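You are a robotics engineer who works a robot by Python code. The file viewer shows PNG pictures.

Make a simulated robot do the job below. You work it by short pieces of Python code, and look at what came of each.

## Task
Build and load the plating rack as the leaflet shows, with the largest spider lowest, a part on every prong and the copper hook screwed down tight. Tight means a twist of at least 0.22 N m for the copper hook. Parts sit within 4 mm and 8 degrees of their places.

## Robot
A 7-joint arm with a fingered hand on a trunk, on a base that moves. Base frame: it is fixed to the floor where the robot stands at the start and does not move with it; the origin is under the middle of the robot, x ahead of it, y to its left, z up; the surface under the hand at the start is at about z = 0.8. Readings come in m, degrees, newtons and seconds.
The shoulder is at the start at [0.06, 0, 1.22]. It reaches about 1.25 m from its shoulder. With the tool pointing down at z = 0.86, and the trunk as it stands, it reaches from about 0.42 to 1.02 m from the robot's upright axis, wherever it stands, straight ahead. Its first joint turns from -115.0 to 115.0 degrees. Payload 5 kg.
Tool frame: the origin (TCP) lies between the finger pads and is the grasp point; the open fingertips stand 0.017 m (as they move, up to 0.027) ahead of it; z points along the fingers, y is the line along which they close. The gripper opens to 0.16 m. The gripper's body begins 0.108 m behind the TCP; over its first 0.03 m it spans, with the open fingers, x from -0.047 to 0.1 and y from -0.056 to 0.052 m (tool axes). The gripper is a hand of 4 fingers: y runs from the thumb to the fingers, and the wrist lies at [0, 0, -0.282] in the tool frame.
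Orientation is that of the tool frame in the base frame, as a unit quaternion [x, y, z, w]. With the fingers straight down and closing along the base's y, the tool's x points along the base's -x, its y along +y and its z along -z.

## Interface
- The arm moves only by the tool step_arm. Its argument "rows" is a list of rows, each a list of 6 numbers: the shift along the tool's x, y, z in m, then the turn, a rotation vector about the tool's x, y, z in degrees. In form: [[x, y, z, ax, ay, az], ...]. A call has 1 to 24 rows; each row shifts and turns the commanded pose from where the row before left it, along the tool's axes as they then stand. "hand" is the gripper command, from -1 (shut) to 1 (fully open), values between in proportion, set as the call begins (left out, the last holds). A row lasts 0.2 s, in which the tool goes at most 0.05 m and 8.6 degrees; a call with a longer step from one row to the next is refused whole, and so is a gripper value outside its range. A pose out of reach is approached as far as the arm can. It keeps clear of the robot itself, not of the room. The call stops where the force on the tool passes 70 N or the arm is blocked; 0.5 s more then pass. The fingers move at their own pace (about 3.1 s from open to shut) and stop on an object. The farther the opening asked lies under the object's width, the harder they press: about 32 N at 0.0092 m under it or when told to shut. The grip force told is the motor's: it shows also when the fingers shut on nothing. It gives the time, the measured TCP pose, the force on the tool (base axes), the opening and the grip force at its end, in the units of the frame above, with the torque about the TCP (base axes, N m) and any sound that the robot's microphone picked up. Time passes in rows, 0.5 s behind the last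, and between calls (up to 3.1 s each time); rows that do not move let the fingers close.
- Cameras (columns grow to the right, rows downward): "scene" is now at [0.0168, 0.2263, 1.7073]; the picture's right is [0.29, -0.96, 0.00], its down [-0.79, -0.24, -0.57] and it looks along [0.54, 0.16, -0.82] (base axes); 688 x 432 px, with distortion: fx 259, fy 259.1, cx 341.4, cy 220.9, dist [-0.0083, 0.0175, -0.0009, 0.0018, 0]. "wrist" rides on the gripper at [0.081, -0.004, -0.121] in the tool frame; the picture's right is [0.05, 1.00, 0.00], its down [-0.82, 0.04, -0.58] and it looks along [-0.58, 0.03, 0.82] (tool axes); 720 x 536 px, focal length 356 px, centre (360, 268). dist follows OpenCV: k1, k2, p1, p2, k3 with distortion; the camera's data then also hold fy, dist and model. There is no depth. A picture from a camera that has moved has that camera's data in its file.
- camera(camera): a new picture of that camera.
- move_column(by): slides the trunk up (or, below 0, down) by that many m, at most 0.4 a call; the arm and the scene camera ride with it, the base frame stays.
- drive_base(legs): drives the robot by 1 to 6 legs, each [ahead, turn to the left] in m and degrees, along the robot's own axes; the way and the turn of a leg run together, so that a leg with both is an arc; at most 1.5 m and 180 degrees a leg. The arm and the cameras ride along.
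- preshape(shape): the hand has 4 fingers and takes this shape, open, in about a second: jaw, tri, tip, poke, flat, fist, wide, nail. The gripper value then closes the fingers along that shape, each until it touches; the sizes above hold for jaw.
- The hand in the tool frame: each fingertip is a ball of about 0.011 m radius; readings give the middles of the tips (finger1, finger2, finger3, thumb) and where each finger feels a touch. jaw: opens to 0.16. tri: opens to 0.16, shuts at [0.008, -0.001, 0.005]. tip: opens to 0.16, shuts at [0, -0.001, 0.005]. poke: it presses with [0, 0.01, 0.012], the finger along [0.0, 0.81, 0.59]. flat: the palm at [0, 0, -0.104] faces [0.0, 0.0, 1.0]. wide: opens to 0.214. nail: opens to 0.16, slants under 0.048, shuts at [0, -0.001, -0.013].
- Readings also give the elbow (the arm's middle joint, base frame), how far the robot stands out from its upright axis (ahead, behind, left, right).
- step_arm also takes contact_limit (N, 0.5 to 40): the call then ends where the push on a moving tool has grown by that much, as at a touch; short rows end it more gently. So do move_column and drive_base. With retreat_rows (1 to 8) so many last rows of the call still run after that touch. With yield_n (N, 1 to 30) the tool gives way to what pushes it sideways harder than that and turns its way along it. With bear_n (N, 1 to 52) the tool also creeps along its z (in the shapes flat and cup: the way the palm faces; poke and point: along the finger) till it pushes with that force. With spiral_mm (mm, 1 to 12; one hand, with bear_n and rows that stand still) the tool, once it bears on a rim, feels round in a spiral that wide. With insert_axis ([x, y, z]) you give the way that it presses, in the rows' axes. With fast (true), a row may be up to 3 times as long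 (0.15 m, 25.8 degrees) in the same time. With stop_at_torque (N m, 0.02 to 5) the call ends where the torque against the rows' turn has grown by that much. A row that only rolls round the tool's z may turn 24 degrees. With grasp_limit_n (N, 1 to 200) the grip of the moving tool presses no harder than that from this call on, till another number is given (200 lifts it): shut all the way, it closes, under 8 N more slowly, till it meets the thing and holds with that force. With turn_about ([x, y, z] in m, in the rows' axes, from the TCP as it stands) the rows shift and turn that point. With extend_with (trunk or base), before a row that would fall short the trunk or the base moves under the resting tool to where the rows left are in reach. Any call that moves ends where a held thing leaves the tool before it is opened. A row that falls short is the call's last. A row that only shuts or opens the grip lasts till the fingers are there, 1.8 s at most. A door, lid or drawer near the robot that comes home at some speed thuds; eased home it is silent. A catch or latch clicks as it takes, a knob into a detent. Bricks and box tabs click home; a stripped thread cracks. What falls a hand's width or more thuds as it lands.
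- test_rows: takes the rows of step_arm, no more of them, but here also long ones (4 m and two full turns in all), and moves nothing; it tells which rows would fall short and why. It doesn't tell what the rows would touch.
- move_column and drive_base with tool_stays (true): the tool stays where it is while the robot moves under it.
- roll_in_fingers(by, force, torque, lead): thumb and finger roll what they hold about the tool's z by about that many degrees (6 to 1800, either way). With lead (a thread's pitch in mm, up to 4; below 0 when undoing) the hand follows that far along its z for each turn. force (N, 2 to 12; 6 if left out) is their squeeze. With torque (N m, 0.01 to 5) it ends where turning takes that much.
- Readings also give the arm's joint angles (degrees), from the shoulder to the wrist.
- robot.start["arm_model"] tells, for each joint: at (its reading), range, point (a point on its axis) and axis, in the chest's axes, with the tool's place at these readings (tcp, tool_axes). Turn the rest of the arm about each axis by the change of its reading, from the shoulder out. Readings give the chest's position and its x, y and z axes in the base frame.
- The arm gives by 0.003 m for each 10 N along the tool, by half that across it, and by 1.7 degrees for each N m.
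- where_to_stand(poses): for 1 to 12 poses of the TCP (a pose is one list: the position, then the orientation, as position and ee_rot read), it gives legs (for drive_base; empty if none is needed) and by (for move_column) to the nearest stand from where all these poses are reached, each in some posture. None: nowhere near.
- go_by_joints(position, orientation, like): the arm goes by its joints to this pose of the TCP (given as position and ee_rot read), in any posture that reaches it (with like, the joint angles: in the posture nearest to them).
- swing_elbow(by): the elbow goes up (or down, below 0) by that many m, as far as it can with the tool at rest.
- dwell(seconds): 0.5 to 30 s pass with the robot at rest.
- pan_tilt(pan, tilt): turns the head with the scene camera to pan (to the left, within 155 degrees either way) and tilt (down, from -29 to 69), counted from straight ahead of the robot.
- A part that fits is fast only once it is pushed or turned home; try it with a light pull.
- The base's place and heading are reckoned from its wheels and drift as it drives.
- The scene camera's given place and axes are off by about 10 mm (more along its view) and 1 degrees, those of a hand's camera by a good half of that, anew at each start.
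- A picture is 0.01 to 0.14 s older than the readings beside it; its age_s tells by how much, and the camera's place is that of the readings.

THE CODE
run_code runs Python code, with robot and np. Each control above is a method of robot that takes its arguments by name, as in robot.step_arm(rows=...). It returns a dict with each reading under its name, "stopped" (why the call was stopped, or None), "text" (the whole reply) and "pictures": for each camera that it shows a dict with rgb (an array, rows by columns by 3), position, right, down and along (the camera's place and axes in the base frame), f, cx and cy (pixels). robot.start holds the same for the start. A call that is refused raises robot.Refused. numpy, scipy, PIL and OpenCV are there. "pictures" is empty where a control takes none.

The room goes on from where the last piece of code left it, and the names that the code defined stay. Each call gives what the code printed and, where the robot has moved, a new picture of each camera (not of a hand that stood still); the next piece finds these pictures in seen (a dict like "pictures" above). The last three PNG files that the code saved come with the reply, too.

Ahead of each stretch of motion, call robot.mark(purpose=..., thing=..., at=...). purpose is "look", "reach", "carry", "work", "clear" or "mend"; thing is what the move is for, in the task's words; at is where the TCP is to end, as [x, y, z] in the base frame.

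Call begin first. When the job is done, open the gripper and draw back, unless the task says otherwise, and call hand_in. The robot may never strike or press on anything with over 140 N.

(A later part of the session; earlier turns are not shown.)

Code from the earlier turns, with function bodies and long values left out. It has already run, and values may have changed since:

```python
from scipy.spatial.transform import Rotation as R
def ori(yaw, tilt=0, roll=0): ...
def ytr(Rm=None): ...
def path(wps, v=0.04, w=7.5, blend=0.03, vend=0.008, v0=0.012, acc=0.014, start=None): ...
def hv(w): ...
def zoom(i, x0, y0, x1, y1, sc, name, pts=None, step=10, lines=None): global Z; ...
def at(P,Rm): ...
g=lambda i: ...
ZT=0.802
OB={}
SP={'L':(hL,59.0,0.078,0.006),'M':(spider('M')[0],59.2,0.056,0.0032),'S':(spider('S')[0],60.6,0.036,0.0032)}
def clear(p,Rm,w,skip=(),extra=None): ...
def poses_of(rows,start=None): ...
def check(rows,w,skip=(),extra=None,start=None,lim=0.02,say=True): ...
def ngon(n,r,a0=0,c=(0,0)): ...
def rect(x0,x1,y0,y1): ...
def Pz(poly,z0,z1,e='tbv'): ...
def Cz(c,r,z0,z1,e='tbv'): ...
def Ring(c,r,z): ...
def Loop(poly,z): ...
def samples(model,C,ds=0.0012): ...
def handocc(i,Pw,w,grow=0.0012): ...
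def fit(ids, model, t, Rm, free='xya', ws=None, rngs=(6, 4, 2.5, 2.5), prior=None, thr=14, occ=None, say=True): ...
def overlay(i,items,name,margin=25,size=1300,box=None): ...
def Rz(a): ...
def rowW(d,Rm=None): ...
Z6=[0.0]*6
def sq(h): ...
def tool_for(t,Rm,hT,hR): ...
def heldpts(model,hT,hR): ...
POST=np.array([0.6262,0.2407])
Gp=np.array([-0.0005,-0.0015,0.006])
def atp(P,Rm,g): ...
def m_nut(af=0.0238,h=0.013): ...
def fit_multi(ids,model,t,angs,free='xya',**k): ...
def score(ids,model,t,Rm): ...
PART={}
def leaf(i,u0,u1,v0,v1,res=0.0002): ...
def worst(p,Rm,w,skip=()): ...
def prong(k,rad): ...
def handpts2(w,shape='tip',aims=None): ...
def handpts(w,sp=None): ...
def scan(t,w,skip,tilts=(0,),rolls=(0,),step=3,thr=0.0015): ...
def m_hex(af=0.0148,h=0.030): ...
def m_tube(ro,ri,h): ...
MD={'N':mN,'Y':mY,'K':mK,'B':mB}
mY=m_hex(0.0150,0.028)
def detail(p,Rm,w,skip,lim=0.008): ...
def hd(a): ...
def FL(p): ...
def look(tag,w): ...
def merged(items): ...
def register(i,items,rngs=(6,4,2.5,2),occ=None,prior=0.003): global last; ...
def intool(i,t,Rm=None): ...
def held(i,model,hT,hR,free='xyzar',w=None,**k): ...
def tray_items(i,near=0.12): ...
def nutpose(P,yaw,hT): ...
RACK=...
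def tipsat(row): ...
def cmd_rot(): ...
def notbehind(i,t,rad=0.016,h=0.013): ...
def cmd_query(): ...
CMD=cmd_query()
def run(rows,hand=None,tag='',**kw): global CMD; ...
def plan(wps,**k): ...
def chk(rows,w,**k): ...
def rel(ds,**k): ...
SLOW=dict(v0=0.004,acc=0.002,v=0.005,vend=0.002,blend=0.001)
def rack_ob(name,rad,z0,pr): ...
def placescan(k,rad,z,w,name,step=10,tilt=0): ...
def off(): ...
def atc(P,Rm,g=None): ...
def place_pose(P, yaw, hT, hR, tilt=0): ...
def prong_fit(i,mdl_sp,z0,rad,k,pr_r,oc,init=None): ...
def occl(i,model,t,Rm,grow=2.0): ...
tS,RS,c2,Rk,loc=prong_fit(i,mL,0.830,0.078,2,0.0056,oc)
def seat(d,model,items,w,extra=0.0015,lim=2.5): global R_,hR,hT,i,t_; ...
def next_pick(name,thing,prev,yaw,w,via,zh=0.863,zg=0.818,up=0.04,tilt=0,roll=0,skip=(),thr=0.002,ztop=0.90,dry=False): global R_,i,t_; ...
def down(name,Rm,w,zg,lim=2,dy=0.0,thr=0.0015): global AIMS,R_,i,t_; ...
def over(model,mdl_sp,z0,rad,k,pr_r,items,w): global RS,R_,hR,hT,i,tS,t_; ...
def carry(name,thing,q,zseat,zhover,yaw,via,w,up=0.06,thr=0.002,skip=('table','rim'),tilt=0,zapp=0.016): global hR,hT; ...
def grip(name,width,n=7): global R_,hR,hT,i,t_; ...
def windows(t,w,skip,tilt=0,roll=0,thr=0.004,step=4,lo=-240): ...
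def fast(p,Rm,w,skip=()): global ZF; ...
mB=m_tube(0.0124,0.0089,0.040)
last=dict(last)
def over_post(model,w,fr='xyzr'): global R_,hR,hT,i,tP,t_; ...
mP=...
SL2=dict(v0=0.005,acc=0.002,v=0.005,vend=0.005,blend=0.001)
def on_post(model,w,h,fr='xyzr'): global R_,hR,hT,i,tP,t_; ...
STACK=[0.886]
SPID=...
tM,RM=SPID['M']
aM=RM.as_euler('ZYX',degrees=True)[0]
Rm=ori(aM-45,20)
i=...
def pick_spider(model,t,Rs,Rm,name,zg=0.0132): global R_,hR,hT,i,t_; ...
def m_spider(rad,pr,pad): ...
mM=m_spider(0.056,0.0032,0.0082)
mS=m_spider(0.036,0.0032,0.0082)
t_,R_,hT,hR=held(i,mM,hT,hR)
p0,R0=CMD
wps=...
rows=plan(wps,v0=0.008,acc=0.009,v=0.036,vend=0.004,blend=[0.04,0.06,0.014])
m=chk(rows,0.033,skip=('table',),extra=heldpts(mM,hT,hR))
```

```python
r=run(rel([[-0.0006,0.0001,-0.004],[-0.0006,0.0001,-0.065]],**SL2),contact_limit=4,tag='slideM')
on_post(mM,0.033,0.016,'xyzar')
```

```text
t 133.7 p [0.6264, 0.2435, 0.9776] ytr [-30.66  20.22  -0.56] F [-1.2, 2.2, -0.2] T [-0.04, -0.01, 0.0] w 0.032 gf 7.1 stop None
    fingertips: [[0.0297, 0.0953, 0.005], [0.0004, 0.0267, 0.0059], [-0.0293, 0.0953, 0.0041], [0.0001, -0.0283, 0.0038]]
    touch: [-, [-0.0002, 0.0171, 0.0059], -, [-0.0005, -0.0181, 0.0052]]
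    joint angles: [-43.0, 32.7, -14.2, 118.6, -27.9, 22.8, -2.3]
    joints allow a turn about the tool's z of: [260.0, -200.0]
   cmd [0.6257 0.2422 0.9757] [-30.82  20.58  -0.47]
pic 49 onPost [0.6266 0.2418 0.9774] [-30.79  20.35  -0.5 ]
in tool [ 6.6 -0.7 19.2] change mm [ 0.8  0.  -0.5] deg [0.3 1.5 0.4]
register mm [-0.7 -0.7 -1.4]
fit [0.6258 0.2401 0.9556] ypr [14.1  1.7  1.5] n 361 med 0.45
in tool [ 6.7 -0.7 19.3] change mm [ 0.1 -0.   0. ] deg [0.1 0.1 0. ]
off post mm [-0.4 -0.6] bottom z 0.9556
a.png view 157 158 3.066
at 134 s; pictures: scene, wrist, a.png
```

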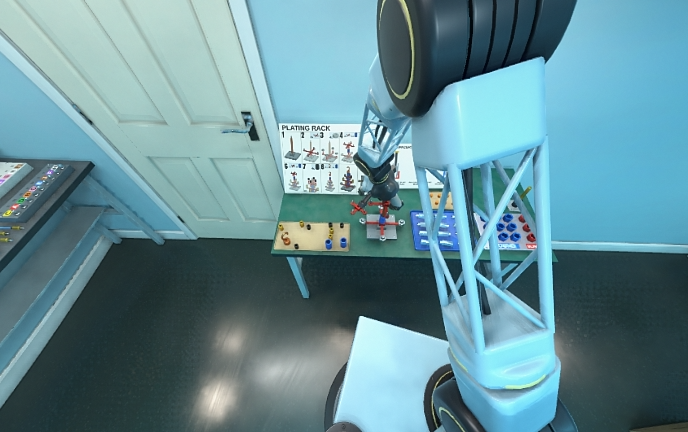

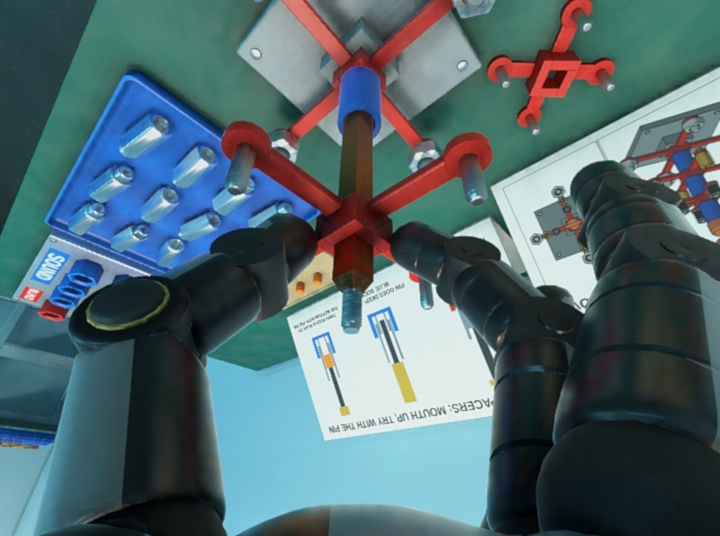

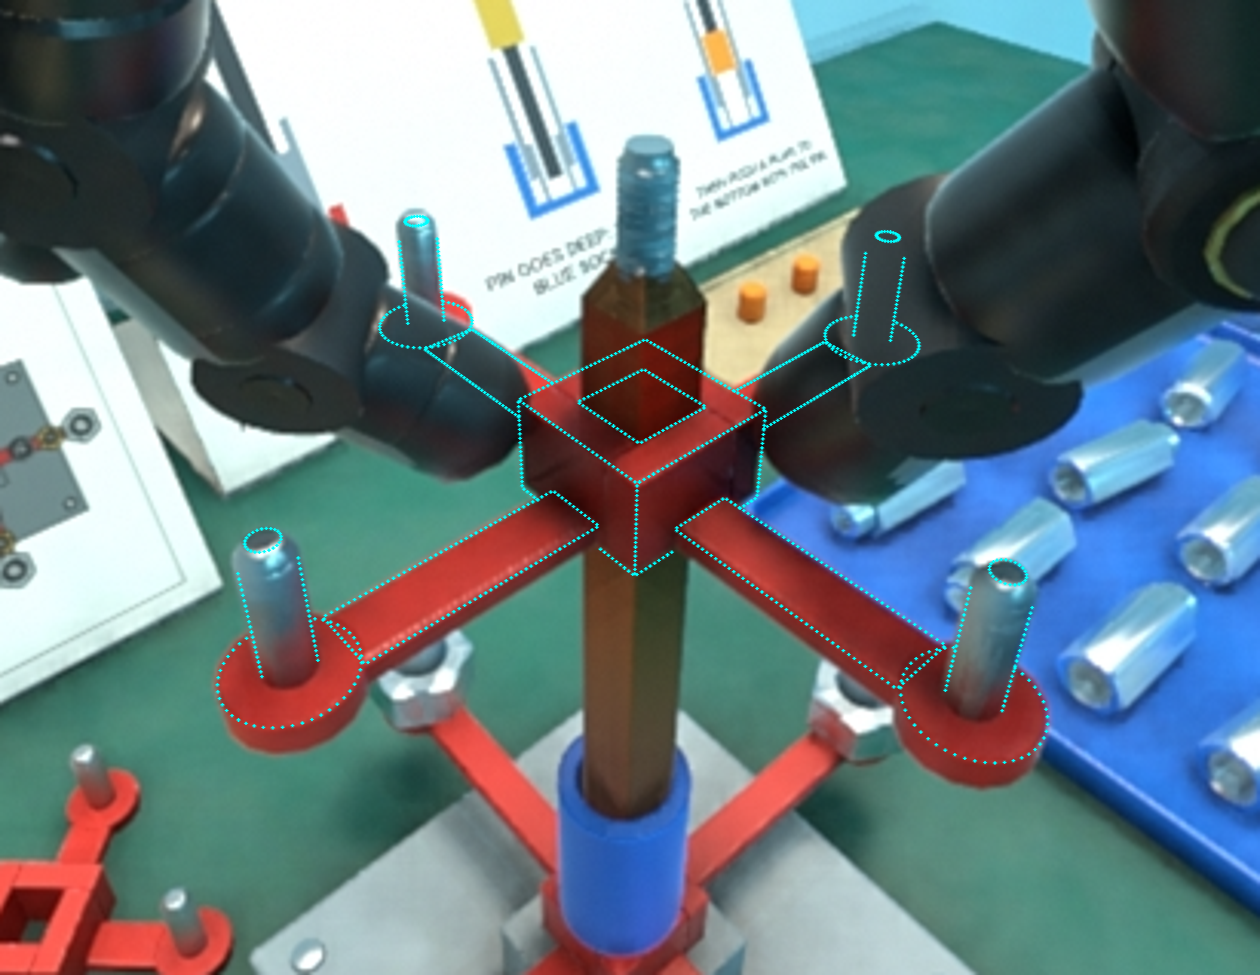

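```python
p0,R0=CMD; q=p0+R0.apply(Gp)+[-0.0003,0.0005,0]; R1=ori(-30.9,25,-0.2); dz=0.886-t_[2]-0.0015
rows=plan([atp(q+[0,0,-0.004],R0,Gp),atp(q+[0,0,-0.04],R1,Gp),atp(q+[0,0,dz],R1,Gp)],**dict(SL2,vend=0.002))
r=run(rows,contact_limit=4.5,tag='seatM')
hR=R.from_rotvec([0,0,0])*(R.from_quat(last['ee_rot']).inv()*Rz(14.2)); hT=Gp+hR.apply([0,0,-0.0145])
on_post(mM,0.033,0.016,'xyzar')
```

```text
t 137.1 p [0.6253, 0.2431, 0.9068] ytr [-31.12  24.99  -0.12] F [-1.3, -0.4, 0.8] T [0.04, 0.01, -0.03] w 0.0321 gf 7.2 stop None
    fingertips: [[0.0297, 0.0953, 0.005], [-0.0002, 0.0251, 0.0068], [-0.0293, 0.0953, 0.0041], [0.0001, -0.0283, 0.0038]]
    touch: [-, [0.0006, 0.0168, 0.0056], -, [-0.001, -0.0178, 0.005]]
    joint angles: [-53.8, 42.5, -24.7, 119.8, -32.4, 12.4, 8.8]
    joints allow a turn about the tool's z of: [260.0, -210.0]
   cmd [0.625  0.2429 0.9044] [-30.9  25.   -0.2]
pic 50 onPost [0.6246 0.2421 0.9076] [-31.01  25.04  -0.22]
in tool [ 7.3 -0.9 19.1] change mm [ 1.6  0.6 -0. ] deg [-0.2  1.3  0. ]
register mm [ 1.1 -0.  -1.2]
fit [0.6265 0.2405 0.886 ] ypr [14.3  0.8  1. ] n 335 med 0.44
in tool [ 7.3 -0.9 19.1] change mm [-0. -0.  0.] deg [-0. -0.  0.]
off post mm [ 0.3 -0.2] bottom z 0.886
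a.png view 156 162 3.133
at 137 s; pictures: scene, wrist, a.png
```

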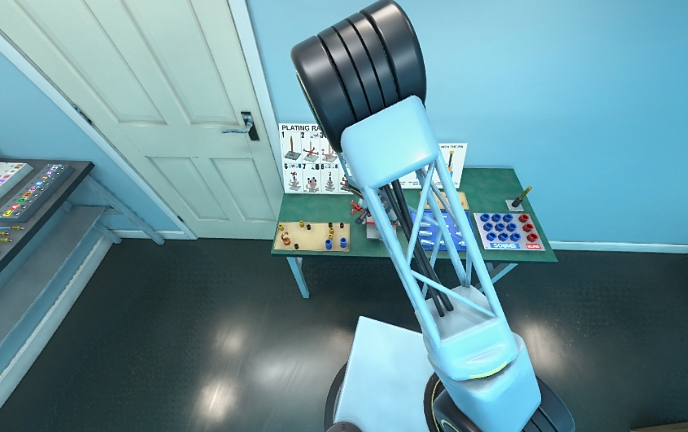

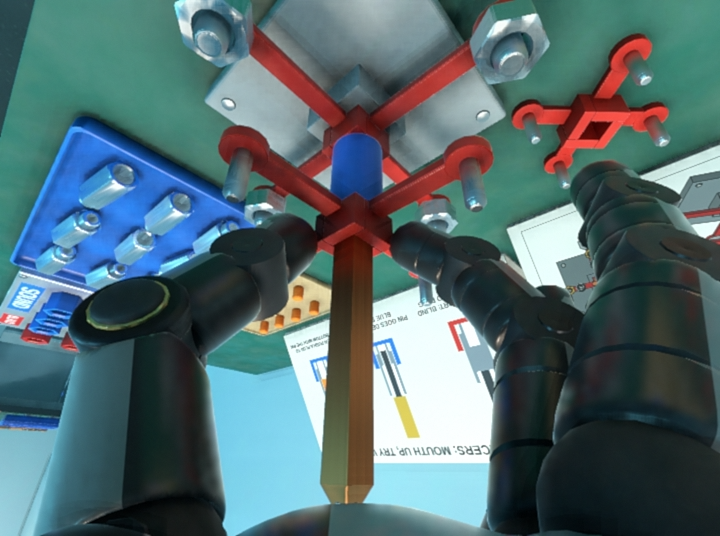

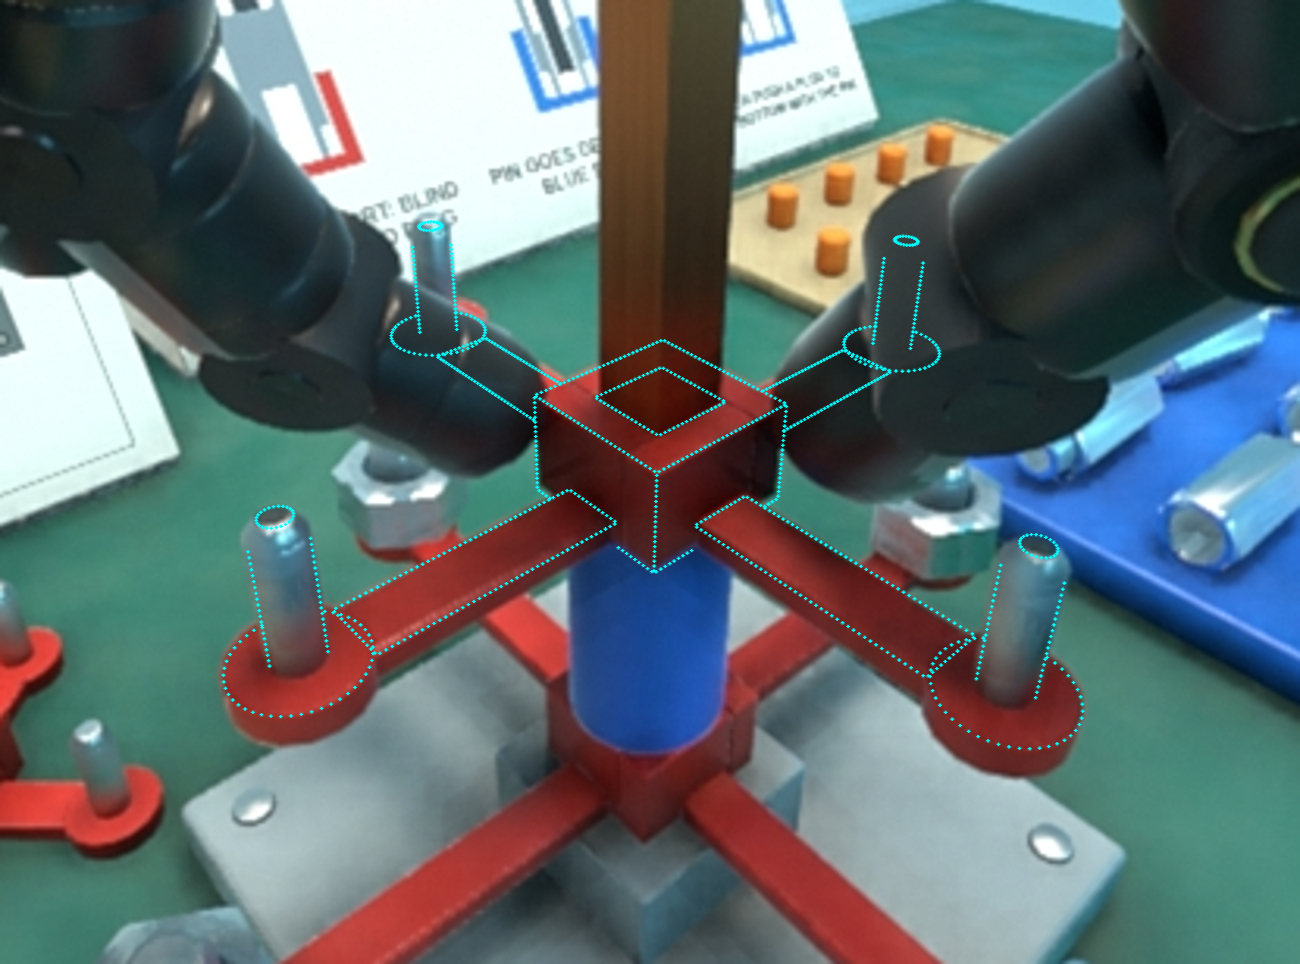

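```python
rack_ob('spM',0.056,0.886,0.0033); STACK=[0.902]
def next_pick2(name,thing,prev,yaw,w,wrel,away,via,zh,zg,tilt=0,roll=0,skip=(),thr=0.003,ztop=0.90,dry=False):
    global i,t_,R_
    p0,R0=CMD; t=PART[name][0]; Rm=ori(yaw,tilt,roll)
    w1=[(p0+np.array(a,float),R0) for a in away]
    rows1=plan(w1,v0=0.006,acc=0.01,v=0.03,vend=0.014,blend=0.015); m1=chk(rows1,wrel,skip=skip)
    wps=via+[at([t[0],t[1],ztop],Rm),at([t[0],t[1],zh],Rm)]
    rows=path(wps,start=w1[-1],v0=0.014,acc=0.012,v=0.04,vend=0.005,blend=[0.06]*len(via)+[0.025])
    m=check(rows,wrel,start=w1[-1]); print(detail(*at([t[0],t[1],zg],Rm),w,(name,'table'),0.012))
    if min(m,m1)<thr or dry: print('NOT MOVED'); return
    robot.mark(purpose='clear',thing=prev,at=FL(w1[-1][0]))
    r=run([Z6]+rows1,hand=hv(wrel),tag='open')
    if r['stopped']: return
    robot.mark(purpose='reach',thing=thing,at=FL(at([t[0],t[1],zg],Rm)[0]))
    r=run(rows,hand=hv(w),tag='over'+name); i=look('over'+name,w); register(i,tray_items(i))
    t_,R_=fit(i,MD[name[0]],*PART[name],'xya' if name[0] in 'NY' else 'xy',rngs=(4,3,2)); overlay(i,tray_items(i,0.08),'a.png')
next_pick2('Y1','brass part','middle spider',-71,0.023,0.043,[[0,0,0.032],hd(149)*0.06+[0,0,0.04]],[(np.array([0.55,0.42,0.935]),ori(-52,10))],0.862,0.8275)
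```

```text
rows 6 end [0.5736 0.2738 0.9444] [-30.9  25.   -0.2] clear mm: [('post', np.float64(5.5), 'body', 0), ('spM', np.float64(6.5), 'th', 0), ('spMnear', np.float64(9.0), 'th', 3), ('blue1', np.float64(13.2), 'th', 0), ('spMleft', np.float64(14.4), 'f2', 4)]
rows 11 end [0.5435 0.56   0.867 ] [-71.  -0.   0.] clear mm: []
[('rim', np.float64(5.8), 'f2'), ('K3', np.float64(10.1), 'th')]
t 139.7 p [0.5736, 0.2739, 0.9446] ytr [-30.98  25.08  -0.12] F [-0.4, -0.1, -0.7] T [-0.03, 0.0, -0.02] w 0.0429 gf 0.1 stop None
    fingertips: [[0.0294, 0.1233, -0.0142], [-0.0005, 0.0326, 0.0054], [-0.0304, 0.1233, -0.0145], [-0.0004, -0.0336, 0.0043]]
    joint angles: [-60.9, 37.0, -25.8, 123.6, -31.6, 16.6, 11.9]
    joints allow a turn about the tool's z of: [250.0, -220.0]
   cmd [0.5736 0.2738 0.9444] [-30.9  25.   -0.2]
t 142.4 p [0.5432, 0.5597, 0.8662] ytr [-70.78  -0.13   0.19] F [-0.1, 1.0, -0.5] T [0.02, 0.02, -0.01] w 0.0223 gf 0.0 stop None
    fingertips: [[0.0295, 0.123, -0.0131], [-0.0007, 0.0223, 0.0061], [-0.0297, 0.1227, -0.0128], [-0.0001, -0.0239, 0.0046]]
    joint angles: [-51.0, 52.9, -2.8, 89.7, 3.7, 37.5, 27.2]
    joints allow a turn about the tool's z of: [180.0, -240.0]
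   cmd [0.5435 0.56   0.867 ] [-71.  -0.   0.]
pic 51 overY1 [0.5442 0.5588 0.8664] [-7.078e+01 -6.000e-02  8.000e-02]
register mm [-0.8 -1.2  0.5]
fit [0.5425 0.5593 0.8055] ypr [52.2  0.   0. ] n 129 med 0.45
a.png view 323 246 7.014
at 142 s; pictures: scene, wrist, a.png
```

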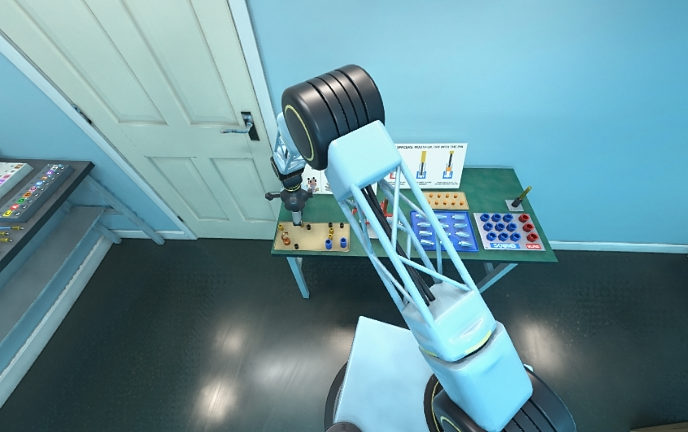

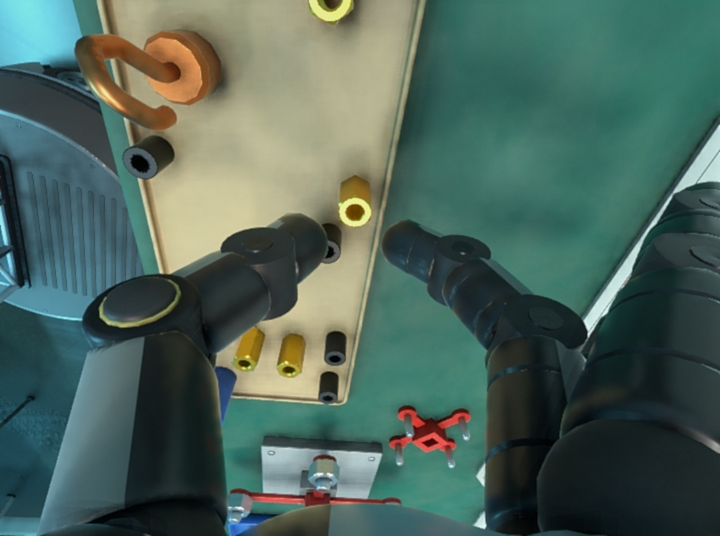

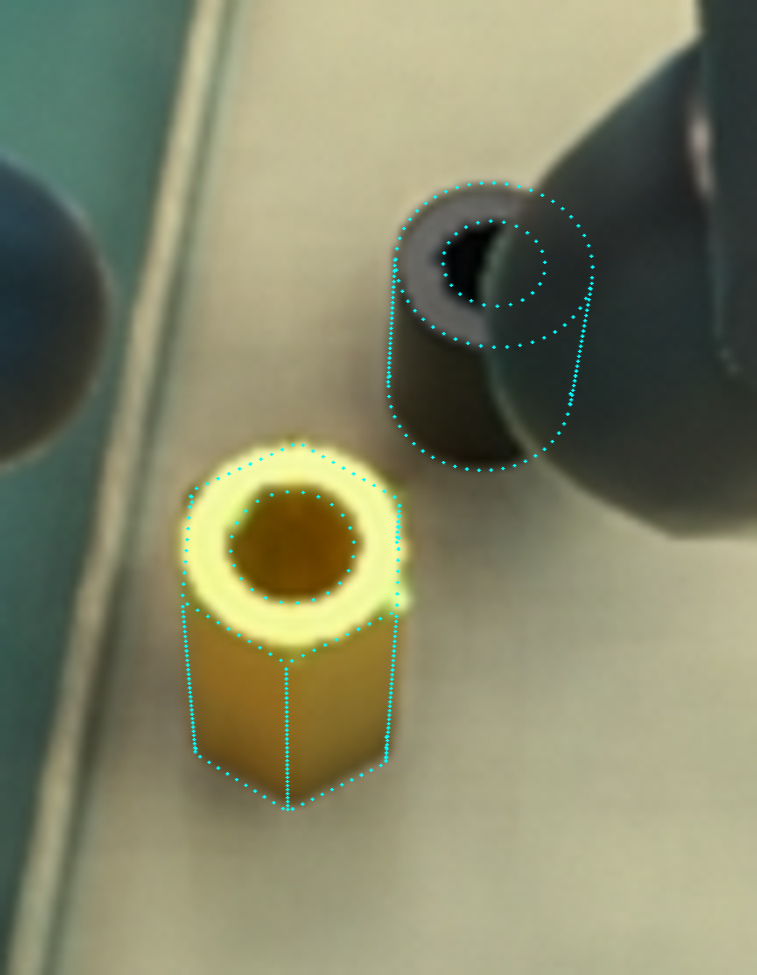

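```python
RACK.append((mM,np.r_[POST,0.886],Rz(14.2)))
BASE=[([mP[0],mP[1]],np.r_[POST,0],Rz(14)),(mB,np.r_[POST,0.846],Rz(0)),([Pz(sq(0.0058),0.902,0.989,'v')]+mP[3:],np.r_[POST,0],Rz(14))]
if down('Y1',ori(-69.5),0.023,0.8275) and grip('Y1',0.015):
    if carry('Y1','brass part',prong(1,0.056),0.890,0.919,-46,[([0.58,0.40,0.96],-52)],0.015,up=0.05):
        dt,ds=over(mY,mM,0.886,0.056,1,0.0032,BASE+[RACK[2]],0.015)
```

```text
rows 8 end [0.5435 0.562  0.8326] [-69.5  -0.    0. ] clear mm: [('rim', np.float64(6.0), 'f2', 7), ('K3', np.float64(11.2), 'th', 7)]
t 144.5 p [0.5439, 0.5618, 0.8336] ytr [-69.73  -0.     0.  ] F [0.1, 0.1, 0.1] T [0.02, 0.03, -0.03] w 0.0223 gf 0.0 stop None
    fingertips: [[0.0295, 0.123, -0.0131], [-0.0007, 0.0223, 0.0061], [-0.031, 0.1224, -0.0128], [-0.0001, -0.0239, 0.0046]]
    joint angles: [-50.8, 55.9, -2.4, 88.5, 3.4, 35.7, 26.4]
    joints allow a turn about the tool's z of: [180.0, -240.0]
   cmd [0.5435 0.562  0.8326] [-69.5  -0.    0. ]
pic 52 downY1 [0.5432 0.5618 0.8335] [-6.975e+01  6.000e-02 -2.000e-02]
register mm [ 1.  -1.9  1. ]
fit [0.5427 0.5592 0.8055] ypr [49.2  0.   0. ] n 130 med 0.56
grip point in tool [-0.2 -1.7  6.9]
a.png view 289 208 5.357
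t 145.8 p [0.544, 0.5617, 0.8333] ytr [-69.73  -0.     0.  ] F [-0.8, 0.0, 0.8] T [-0.01, 0.04, 0.01] w 0.014 gf 6.5 stop None
    mean force: [0.0, -0.05, 0.04]
    fingertips: [[0.0298, 0.1083, -0.001], [-0.0001, 0.0158, 0.0059], [-0.0294, 0.1078, -0.0007], [-0.0003, -0.0193, 0.004]]
    touch: [-, [-0.0001, 0.0083, 0.005], -, [-0.0007, -0.0084, 0.0044]]
    joint angles: [-50.8, 55.9, -2.4, 88.5, 3.4, 35.7, 26.4]
    joints allow a turn about the tool's z of: [180.0, -240.0]
   cmd [0.5435 0.562  0.8326] [-69.5  -0.    0. ]
pic 53 gripY1 [0.5433 0.5617 0.8333] [-6.975e+01  6.000e-02 -3.000e-02]
fit [0.5437 0.559  0.8055] ypr [48.4  0.   0. ] n 98 med 0.64
in tool [-0.5 -0.8 28.8]
c.png view 287 207 3.297
rows 14 end [0.6129 0.296  0.9478] [-46.  -0.   0.] clear mm: [('spMleft', np.float64(10.0), 'held', 13), ('K3', np.float64(10.9), 'th', 0)]
at seat [('spMleft', np.float64(6.6), 'th'), ('post', np.float64(8.8), 'body')]
t 149.1 p [0.6135, 0.2956, 0.9476] ytr [-46.01   0.3   -0.12] F [-0.3, 0.3, -0.8] T [-0.03, -0.01, -0.02] w 0.0139 gf 7.0 stop None
    fingertips: [[0.0293, 0.1088, -0.0021], [-0.0001, 0.0158, 0.0059], [-0.0302, 0.1088, -0.0022], [-0.0003, -0.0193, 0.004]]
    touch: [-, [0.0008, 0.008, 0.0057], -, [-0.0002, -0.0078, 0.0031]]
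    joint angles: [-25.6, 37.4, 3.3, 109.2, -4.0, 33.5, -12.4]
    joints allow a turn about the tool's z of: [240.0, -210.0]
   cmd [0.6129 0.296  0.9478] [-46.  -0.   0.]
pic 54 over [0.6124 0.2957 0.9483] [-46.04   0.31  -0.14]
in tool [ 2.4 -1.3 23.2] change mm [ 3.  -0.5 -5.5] deg [ 0.3 -1.1  1.4]
register mm [ 0.9 -0.6 -1.6]
fit [0.6108 0.2959 0.9236] ypr [70.4  1.1 -1.1] n 122 med 0.36
in tool [ 2.5 -1.3 23.1] change mm [ 0.  -0.  -0.1] deg [ 0.  -0.1  0. ]
fit [0.6268 0.2405 0.8859] ypr [14.1 -0.4  0.4] n 268 med 0.25
fit [0.6131 0.2948 0.8863] ypr [104.1  -0.4  -0.4] n 73 med 0.25
local shift mm [-0.  0.  0.]
top mm [  2.2  -1.3 -12.8] seat mm [  2.3  -1.1 -33.3]
a.png view 331 251 8.125
b.png view 301 167 3.555
at 149 s; pictures: scene, wrist, c.png, a.png, b.png
```

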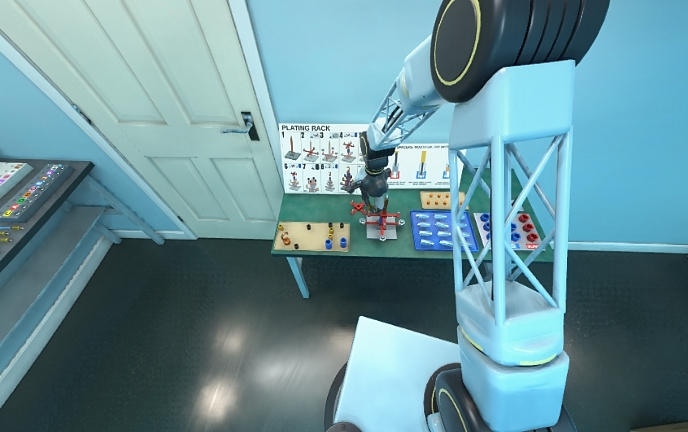

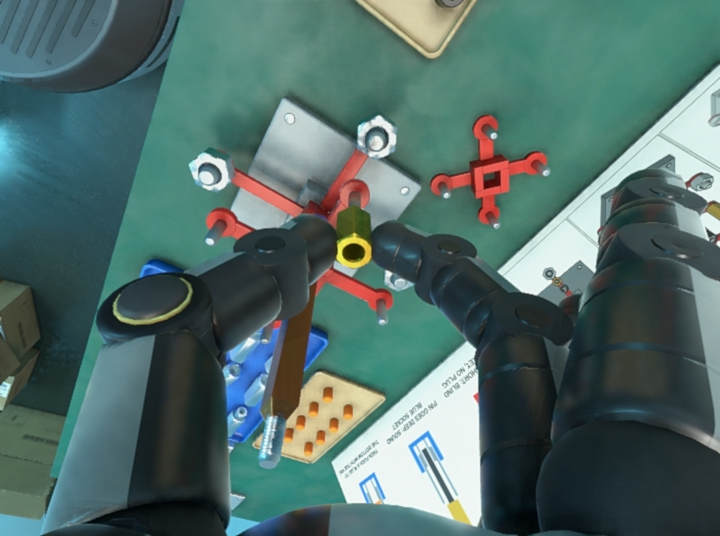

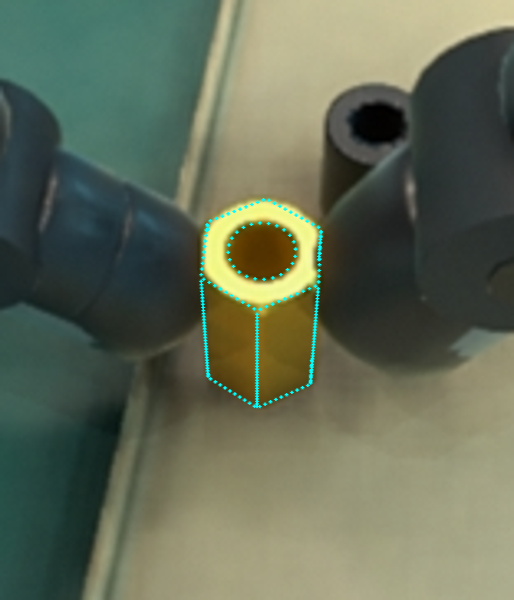

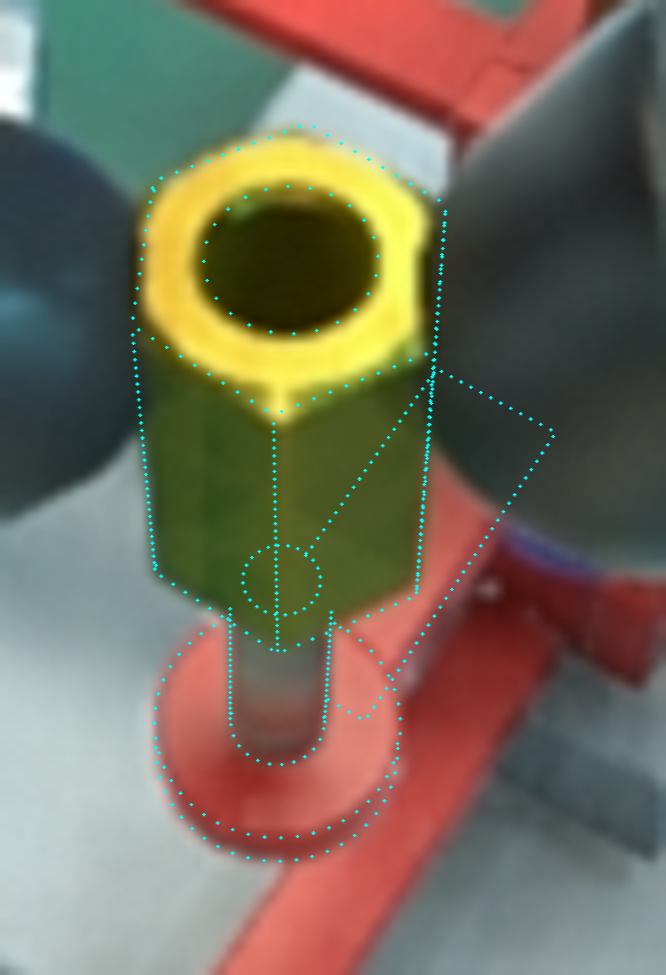

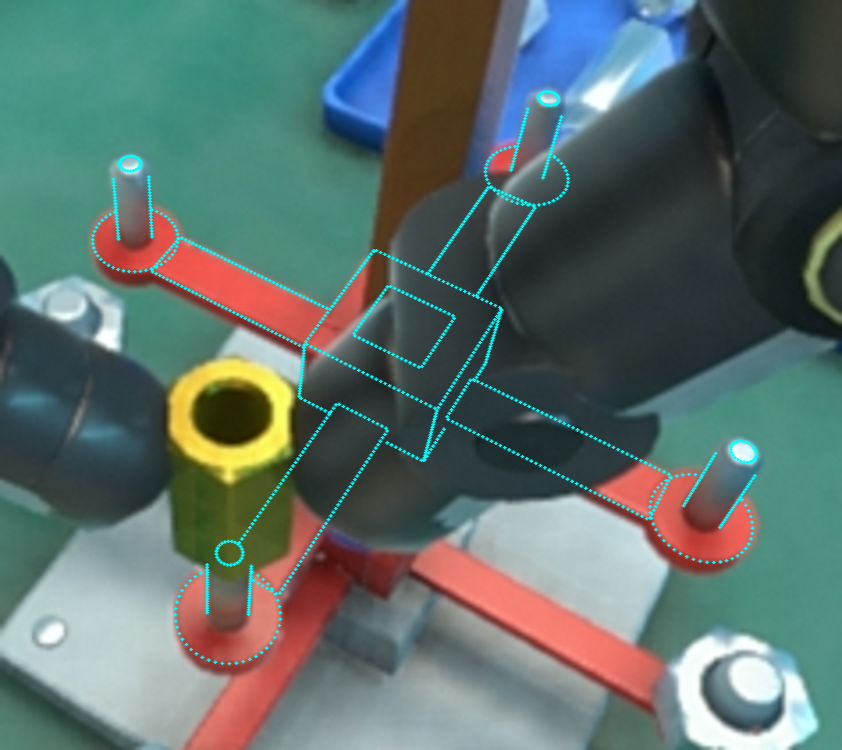

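```python
def m_hex(af,h,ri=0.0044):
    rc=af/2/np.cos(np.pi/6)
    return [Pz(ngon(6,rc),0.0008,h-0.001,'v'),Pz(ngon(6,rc*0.99),0.0003,0.0008,'b'),Ring((0,0),af/2*0.98,h),Ring((0,0),ri,h-0.0003)]
res=[]
for af in (0.015,0.0155,0.016):
    for h in (0.027,0.028,0.029):
        for ri in (0.0042,0.0047):
            m_=m_hex(af,h,ri); s=0
            for ids,t0,a0 in (([7,17,34,51],[0.5426,0.5595,0.8055],50),([23,24,25,39],[0.5444,0.4294,0.8055],60)):
                a,b=fit(ids,m_,t0,Rz(a0),'xya',rngs=(3,2),say=False); s+=score(ids,m_,a,b)
            res.append((round(s,1),af,h,ri))
print(sorted(res)[::-1][:6])
_,af,h,ri=max(res); mY=m_hex(af,h,ri); MD['Y']=mY
a,b=fit(53,mY,[0.5437,0.559,0.8055],Rz(49),'xya',rngs=(3,2)); hT,hR=intool(53,a,b); print(hT)
a2,b2=fit(53,mY,a,b,'xyza',rngs=(3,2))
overlay(53,[(mY,a,b)],'a.png')
```

```text
[(np.float64(76.3), 0.0155, 0.028, 0.0042), (np.float64(76.1), 0.0155, 0.028, 0.0047), (np.float64(75.0), 0.016, 0.028, 0.0047), (np.float64(75.0), 0.016, 0.028, 0.0042), (np.float64(73.7), 0.016, 0.027, 0.0047), (np.float64(73.6), 0.0155, 0.027, 0.0047)]
fit [0.5435 0.5594 0.8055] ypr [50.4  0.   0. ] n 76 med 0.24
[-0.00015606 -0.00089936  0.02874969]
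fit [0.5428 0.5612 0.8092] ypr [51.6  0.   0. ] n 84 med 0.3
a.png view 322 243 8.705
at 149 s; pictures: a.png
```

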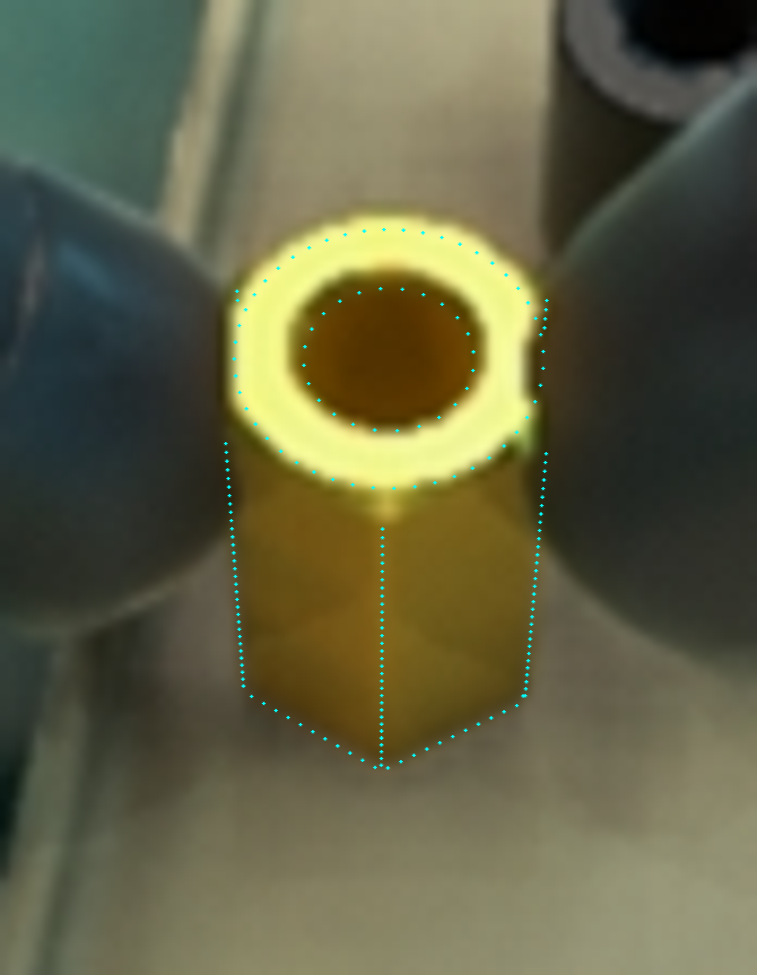

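```python
mY=m_hex(0.0158,0.0285,0.0048); MD['Y']=mY
hT=np.array([0.0003,-0.0009,0.028])
def over_calc(model,mdl_sp,z0,rad,k,pr_r,items):
    global hT,hR,t_,R_,tS,RS
    pri=np.array([0.002,0.002,1,0.02,0.02,0.2]); fr='xyar' if model is mY else 'xyr'
    t_,R_,hT,hR=held(i,model,hT,hR,fr,prior=pri,say=False,rngs=(4,2.5,2)); oc=occl(i,model,t_,R_); register(i,items,occ=oc)
    t_,R_,hT,hR=held(i,model,hT,hR,fr,prior=pri,rngs=(2.5,2))
    tS,RS,c2,Rk,loc=prong_fit(i,mdl_sp,z0,rad,k,pr_r,oc)
    dt=c2+Rk.apply([0,0,0.0245])-t_; ds=c2+Rk.apply([0,0,0.004])-t_; print('top mm',np.round(dt*1e3,1),'seat mm',np.round(ds*1e3,1),'cmd off',np.round(off()*1e3,1))
    overlay(i,[(loc,c2,Rk),(model,t_,R_)],'a.png',margin=15,size=1100)
    return dt,ds
def over(model,mdl_sp,z0,rad,k,pr_r,items,w):
    global i
    i=look('over',w); return over_calc(model,mdl_sp,z0,rad,k,pr_r,items)
def seat(d,model,items,w,extra=0.001,lim=2.5):
    global t_,R_,hT,hR,i
    r=run(rel([[d[0],d[1],-0.001],[d[0],d[1],d[2]-extra]],**SLOW),contact_limit=lim,tag='seat')
    i=look('seat',w); pri=np.array([0.002,0.002,1,0.03,0.03,0.2]); fr='xyar' if model is mY else 'xyr'
    t_,R_,hT,hR=held(i,model,hT,hR,fr,prior=pri,say=False); register(i,items,occ=occl(i,model,t_,R_))
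    t_,R_,hT,hR=held(i,model,hT,hR,fr,prior=pri)
    overlay(i,[(model,t_,R_)],'b.png',margin=45,size=1100); return r
dt,ds=over_calc(mY,mM,0.886,0.056,1,0.0032,BASE+[RACK[2]])
if np.linalg.norm(dt[:2])<0.003: r=seat([dt[0],dt[1],ds[2]],mY,BASE+[RACK[2]],0.015)
```

```text
in tool [-0.2 -1.1 28. ] change mm [-0.5 -0.2  0. ] deg [ 0.6 -0.7  1.4]
register mm [ 0.9 -0.6 -1.6]
fit [0.6128 0.2941 0.9187] ypr [72.7  1.1 -0.5] n 90 med 0.16
in tool [-0.2 -1.1 28. ] change mm [-0. -0.  0.] deg [ 0.  -0.   0.1]
fit [0.6268 0.2405 0.8859] ypr [14.1 -0.4  0.4] n 270 med 0.25
fit [0.6131 0.2948 0.8863] ypr [104.1  -0.4  -0.4] n 75 med 0.25
local shift mm [-0.  0.  0.]
top mm [ 0.2  0.5 -7.9] seat mm [  0.3   0.7 -28.4] cmd off [-0.5  0.9  1. ]
a.png view 331 252 6.933
t 151.0 p [0.6135, 0.2963, 0.919] ytr [-46.01   0.3   -0.12] F [0.1, -0.6, -0.5] T [-0.02, -0.01, 0.0] w 0.0114 gf 6.7 stop None
    fingertips: [[0.0297, 0.1075, -0.0011], [0.0002, 0.0163, 0.0069], [-0.0302, 0.1073, -0.0008], [0.0, -0.0178, 0.0037]]
    touch: [-, [0.0001, 0.0079, 0.0064], -, [0.0, -0.008, 0.0041]]
    joint angles: [-25.8, 40.1, 3.1, 109.2, -4.3, 30.8, -12.1]
    joints allow a turn about the tool's z of: [240.0, -210.0]
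   cmd [0.613  0.2965 0.9183] [-46.  -0.   0.]
pic 55 seat [0.6126 0.2949 0.9188] [-45.97   0.27  -0.07]
in tool [ 3.  -2.1 28. ] change mm [ 3.2 -1.  -0. ] deg [ 3.8  5.8 -4.5]
register mm [ 1.3 -0.3 -2.7]
fit [0.6106 0.2954 0.8881] ypr [79.8  0.9  6.4] n 88 med 0.33
in tool [ 3.  -1.9 28. ] change mm [ 0.   0.2 -0. ] deg [-0.5  0.2 -2.4]
b.png view 299 224 5.288
at 151 s; pictures: scene, wrist, a.png, b.png
```

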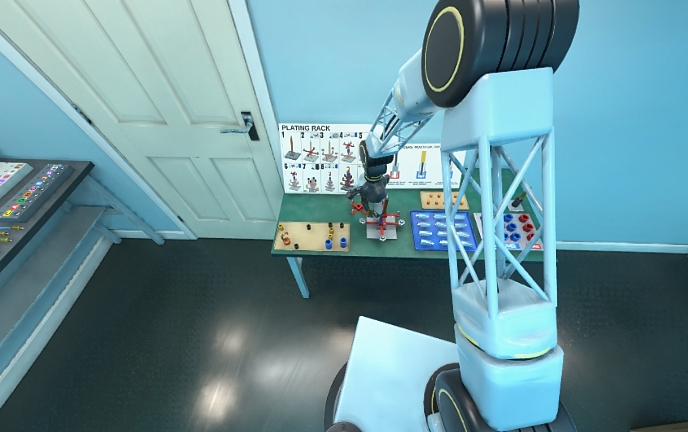

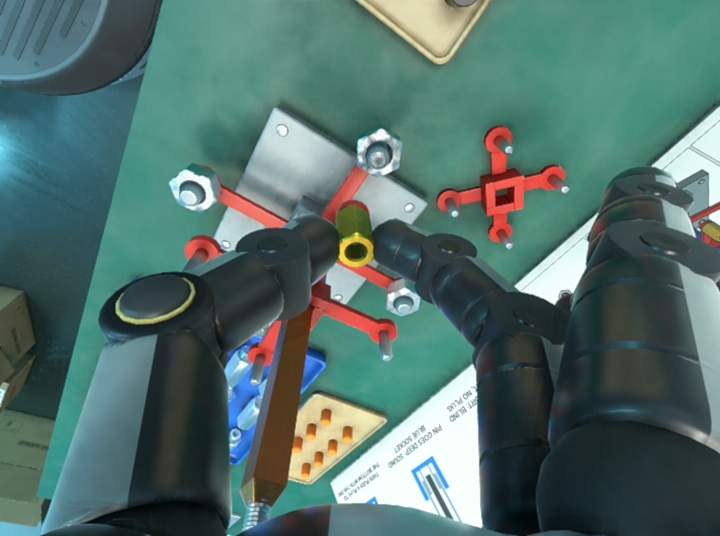

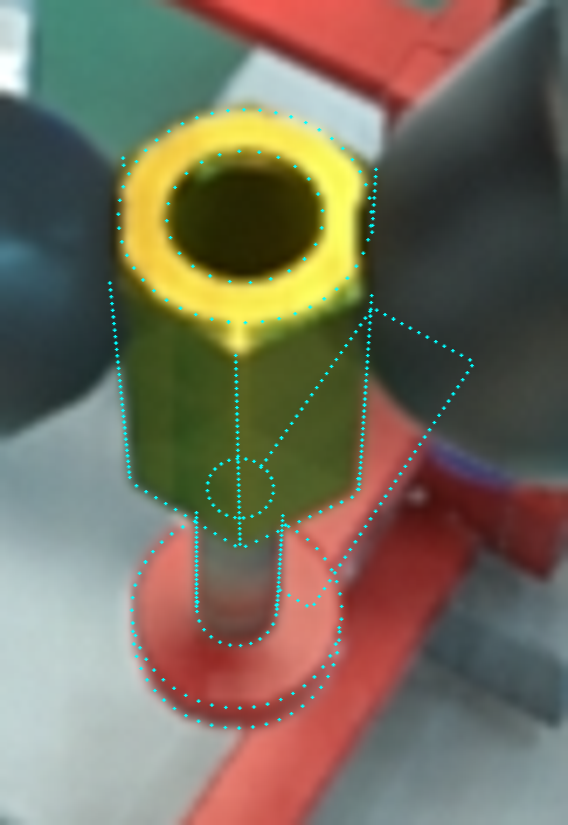

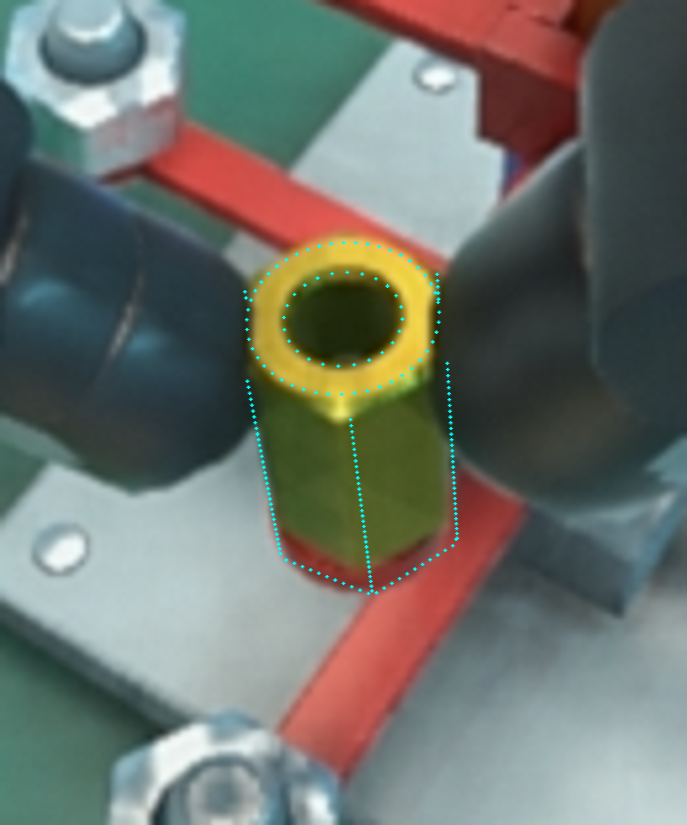

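```python
OB['br_left']=[(*prong(1,0.056),0.0092,0.890,0.9185)]
def next_pick3(name,thing,prev,yaw,w,via,zh,zg,up=0.035,tilt=0,roll=0,skip=(),thr=0.003,ztop=0.90,dry=False,back=None):
    # release, rise (picture of the placed part), then on to the next part
    global i,t_,R_
    p0,R0=CMD; t=PART[name][0]; Rm=ori(yaw,tilt,roll)
    wps=[(p0+[0,0,up],R0)]+via+[at([t[0],t[1],ztop],Rm),at([t[0],t[1],zh],Rm)]
    rows=plan(wps,v0=0.006,acc=0.01,v=0.04,vend=0.005,blend=[0.012]+[0.06]*len(via)+[0.025])
    m=chk(rows,w,skip=skip); print(detail(*at([t[0],t[1],zg],Rm),w,(name,'table'),0.012))
    if m<thr or dry: print('NOT MOVED'); return
    robot.mark(purpose='clear',thing=prev,at=FL(p0+[0,0,up]))
    r=run([Z6],hand=hv(w),tag='open')
    j=look('released',w); zoom(j,280,235,440,385,6,'c.png')
    robot.mark(purpose='reach',thing=thing,at=FL(at([t[0],t[1],zg],Rm)[0]))
    r=run(rows,tag='over'+name); i=look('over'+name,w); register(i,tray_items(i))
    t_,R_=fit(i,MD[name[0]],*PART[name],'xya' if name[0] in 'NY' else 'xy',rngs=(4,3,2)); overlay(i,tray_items(i,0.08),'a.png',size=1100); print('cmd off',np.round(off()*1e3,1))
next_pick3('Y2','brass part','brass part',1.5,0.023,[(np.array([0.575,0.37,0.955]),ori(-25))],0.865,0.8275,skip=('br_left','spMleft'))
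```

```text
rows 12 end [0.5443 0.4304 0.87  ] [ 1.5 -0.   0. ] clear mm: [('post', np.float64(10.2), 'body', 0), ('spM', np.float64(16.7), 'f2', 0)]
[('rim', np.float64(6.5), 'spare'), ('K3', np.float64(7.1), 'spare'), ('K2', np.float64(11.3), 'f2')]
t 152.6 p [0.6134, 0.2963, 0.919] ytr [-46.01   0.3   -0.12] F [0.1, 0.2, -0.2] T [-0.02, 0.01, 0.0] w 0.0246 gf 0.1 stop None
    mean force: [-0.03, 0.12, 0.19]
    fingertips: [[0.0299, 0.1179, -0.0091], [0.0002, 0.0218, 0.0062], [-0.0299, 0.1206, -0.0123], [0.0, -0.0237, 0.0037]]
    joint angles: [-25.8, 40.1, 3.1, 109.2, -4.3, 30.8, -12.1]
    joints allow a turn about the tool's z of: [240.0, -210.0]
   cmd [0.613  0.2965 0.9183] [-46.  -0.   0.]
pic 56 released [0.6125 0.2948 0.9188] [-45.97   0.27  -0.07]
t 155.5 p [0.5427, 0.4301, 0.8711] ytr [ 1.6  -0.23  0.12] F [-1.0, -0.7, 0.3] T [0.0, -0.04, 0.01] w 0.0246 gf 0.0 stop None
    fingertips: [[0.0301, 0.1241, -0.0128], [0.0002, 0.0218, 0.0062], [-0.0297, 0.1253, -0.0152], [0.0, -0.0237, 0.0037]]
    joint angles: [-31.6, 46.6, 13.0, 105.7, -18.7, 29.8, -34.5]
    joints allow a turn about the tool's z of: [270.0, -170.0]
   cmd [0.5443 0.4304 0.87  ] [ 1.5 -0.   0. ]
pic 57 overY2 [0.5416 0.4301 0.8719] [ 1.45 -0.08  0.12]
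register mm [ 0.9 -0.4 -0.2]
fit [0.5438 0.4294 0.8055] ypr [61.4  0.   0. ] n 86 med 0.16
a.png view 305 234 2.75
cmd off [ 1.9  0.7 -1.7]
at 155 s; pictures: scene, wrist, c.png, a.png
```

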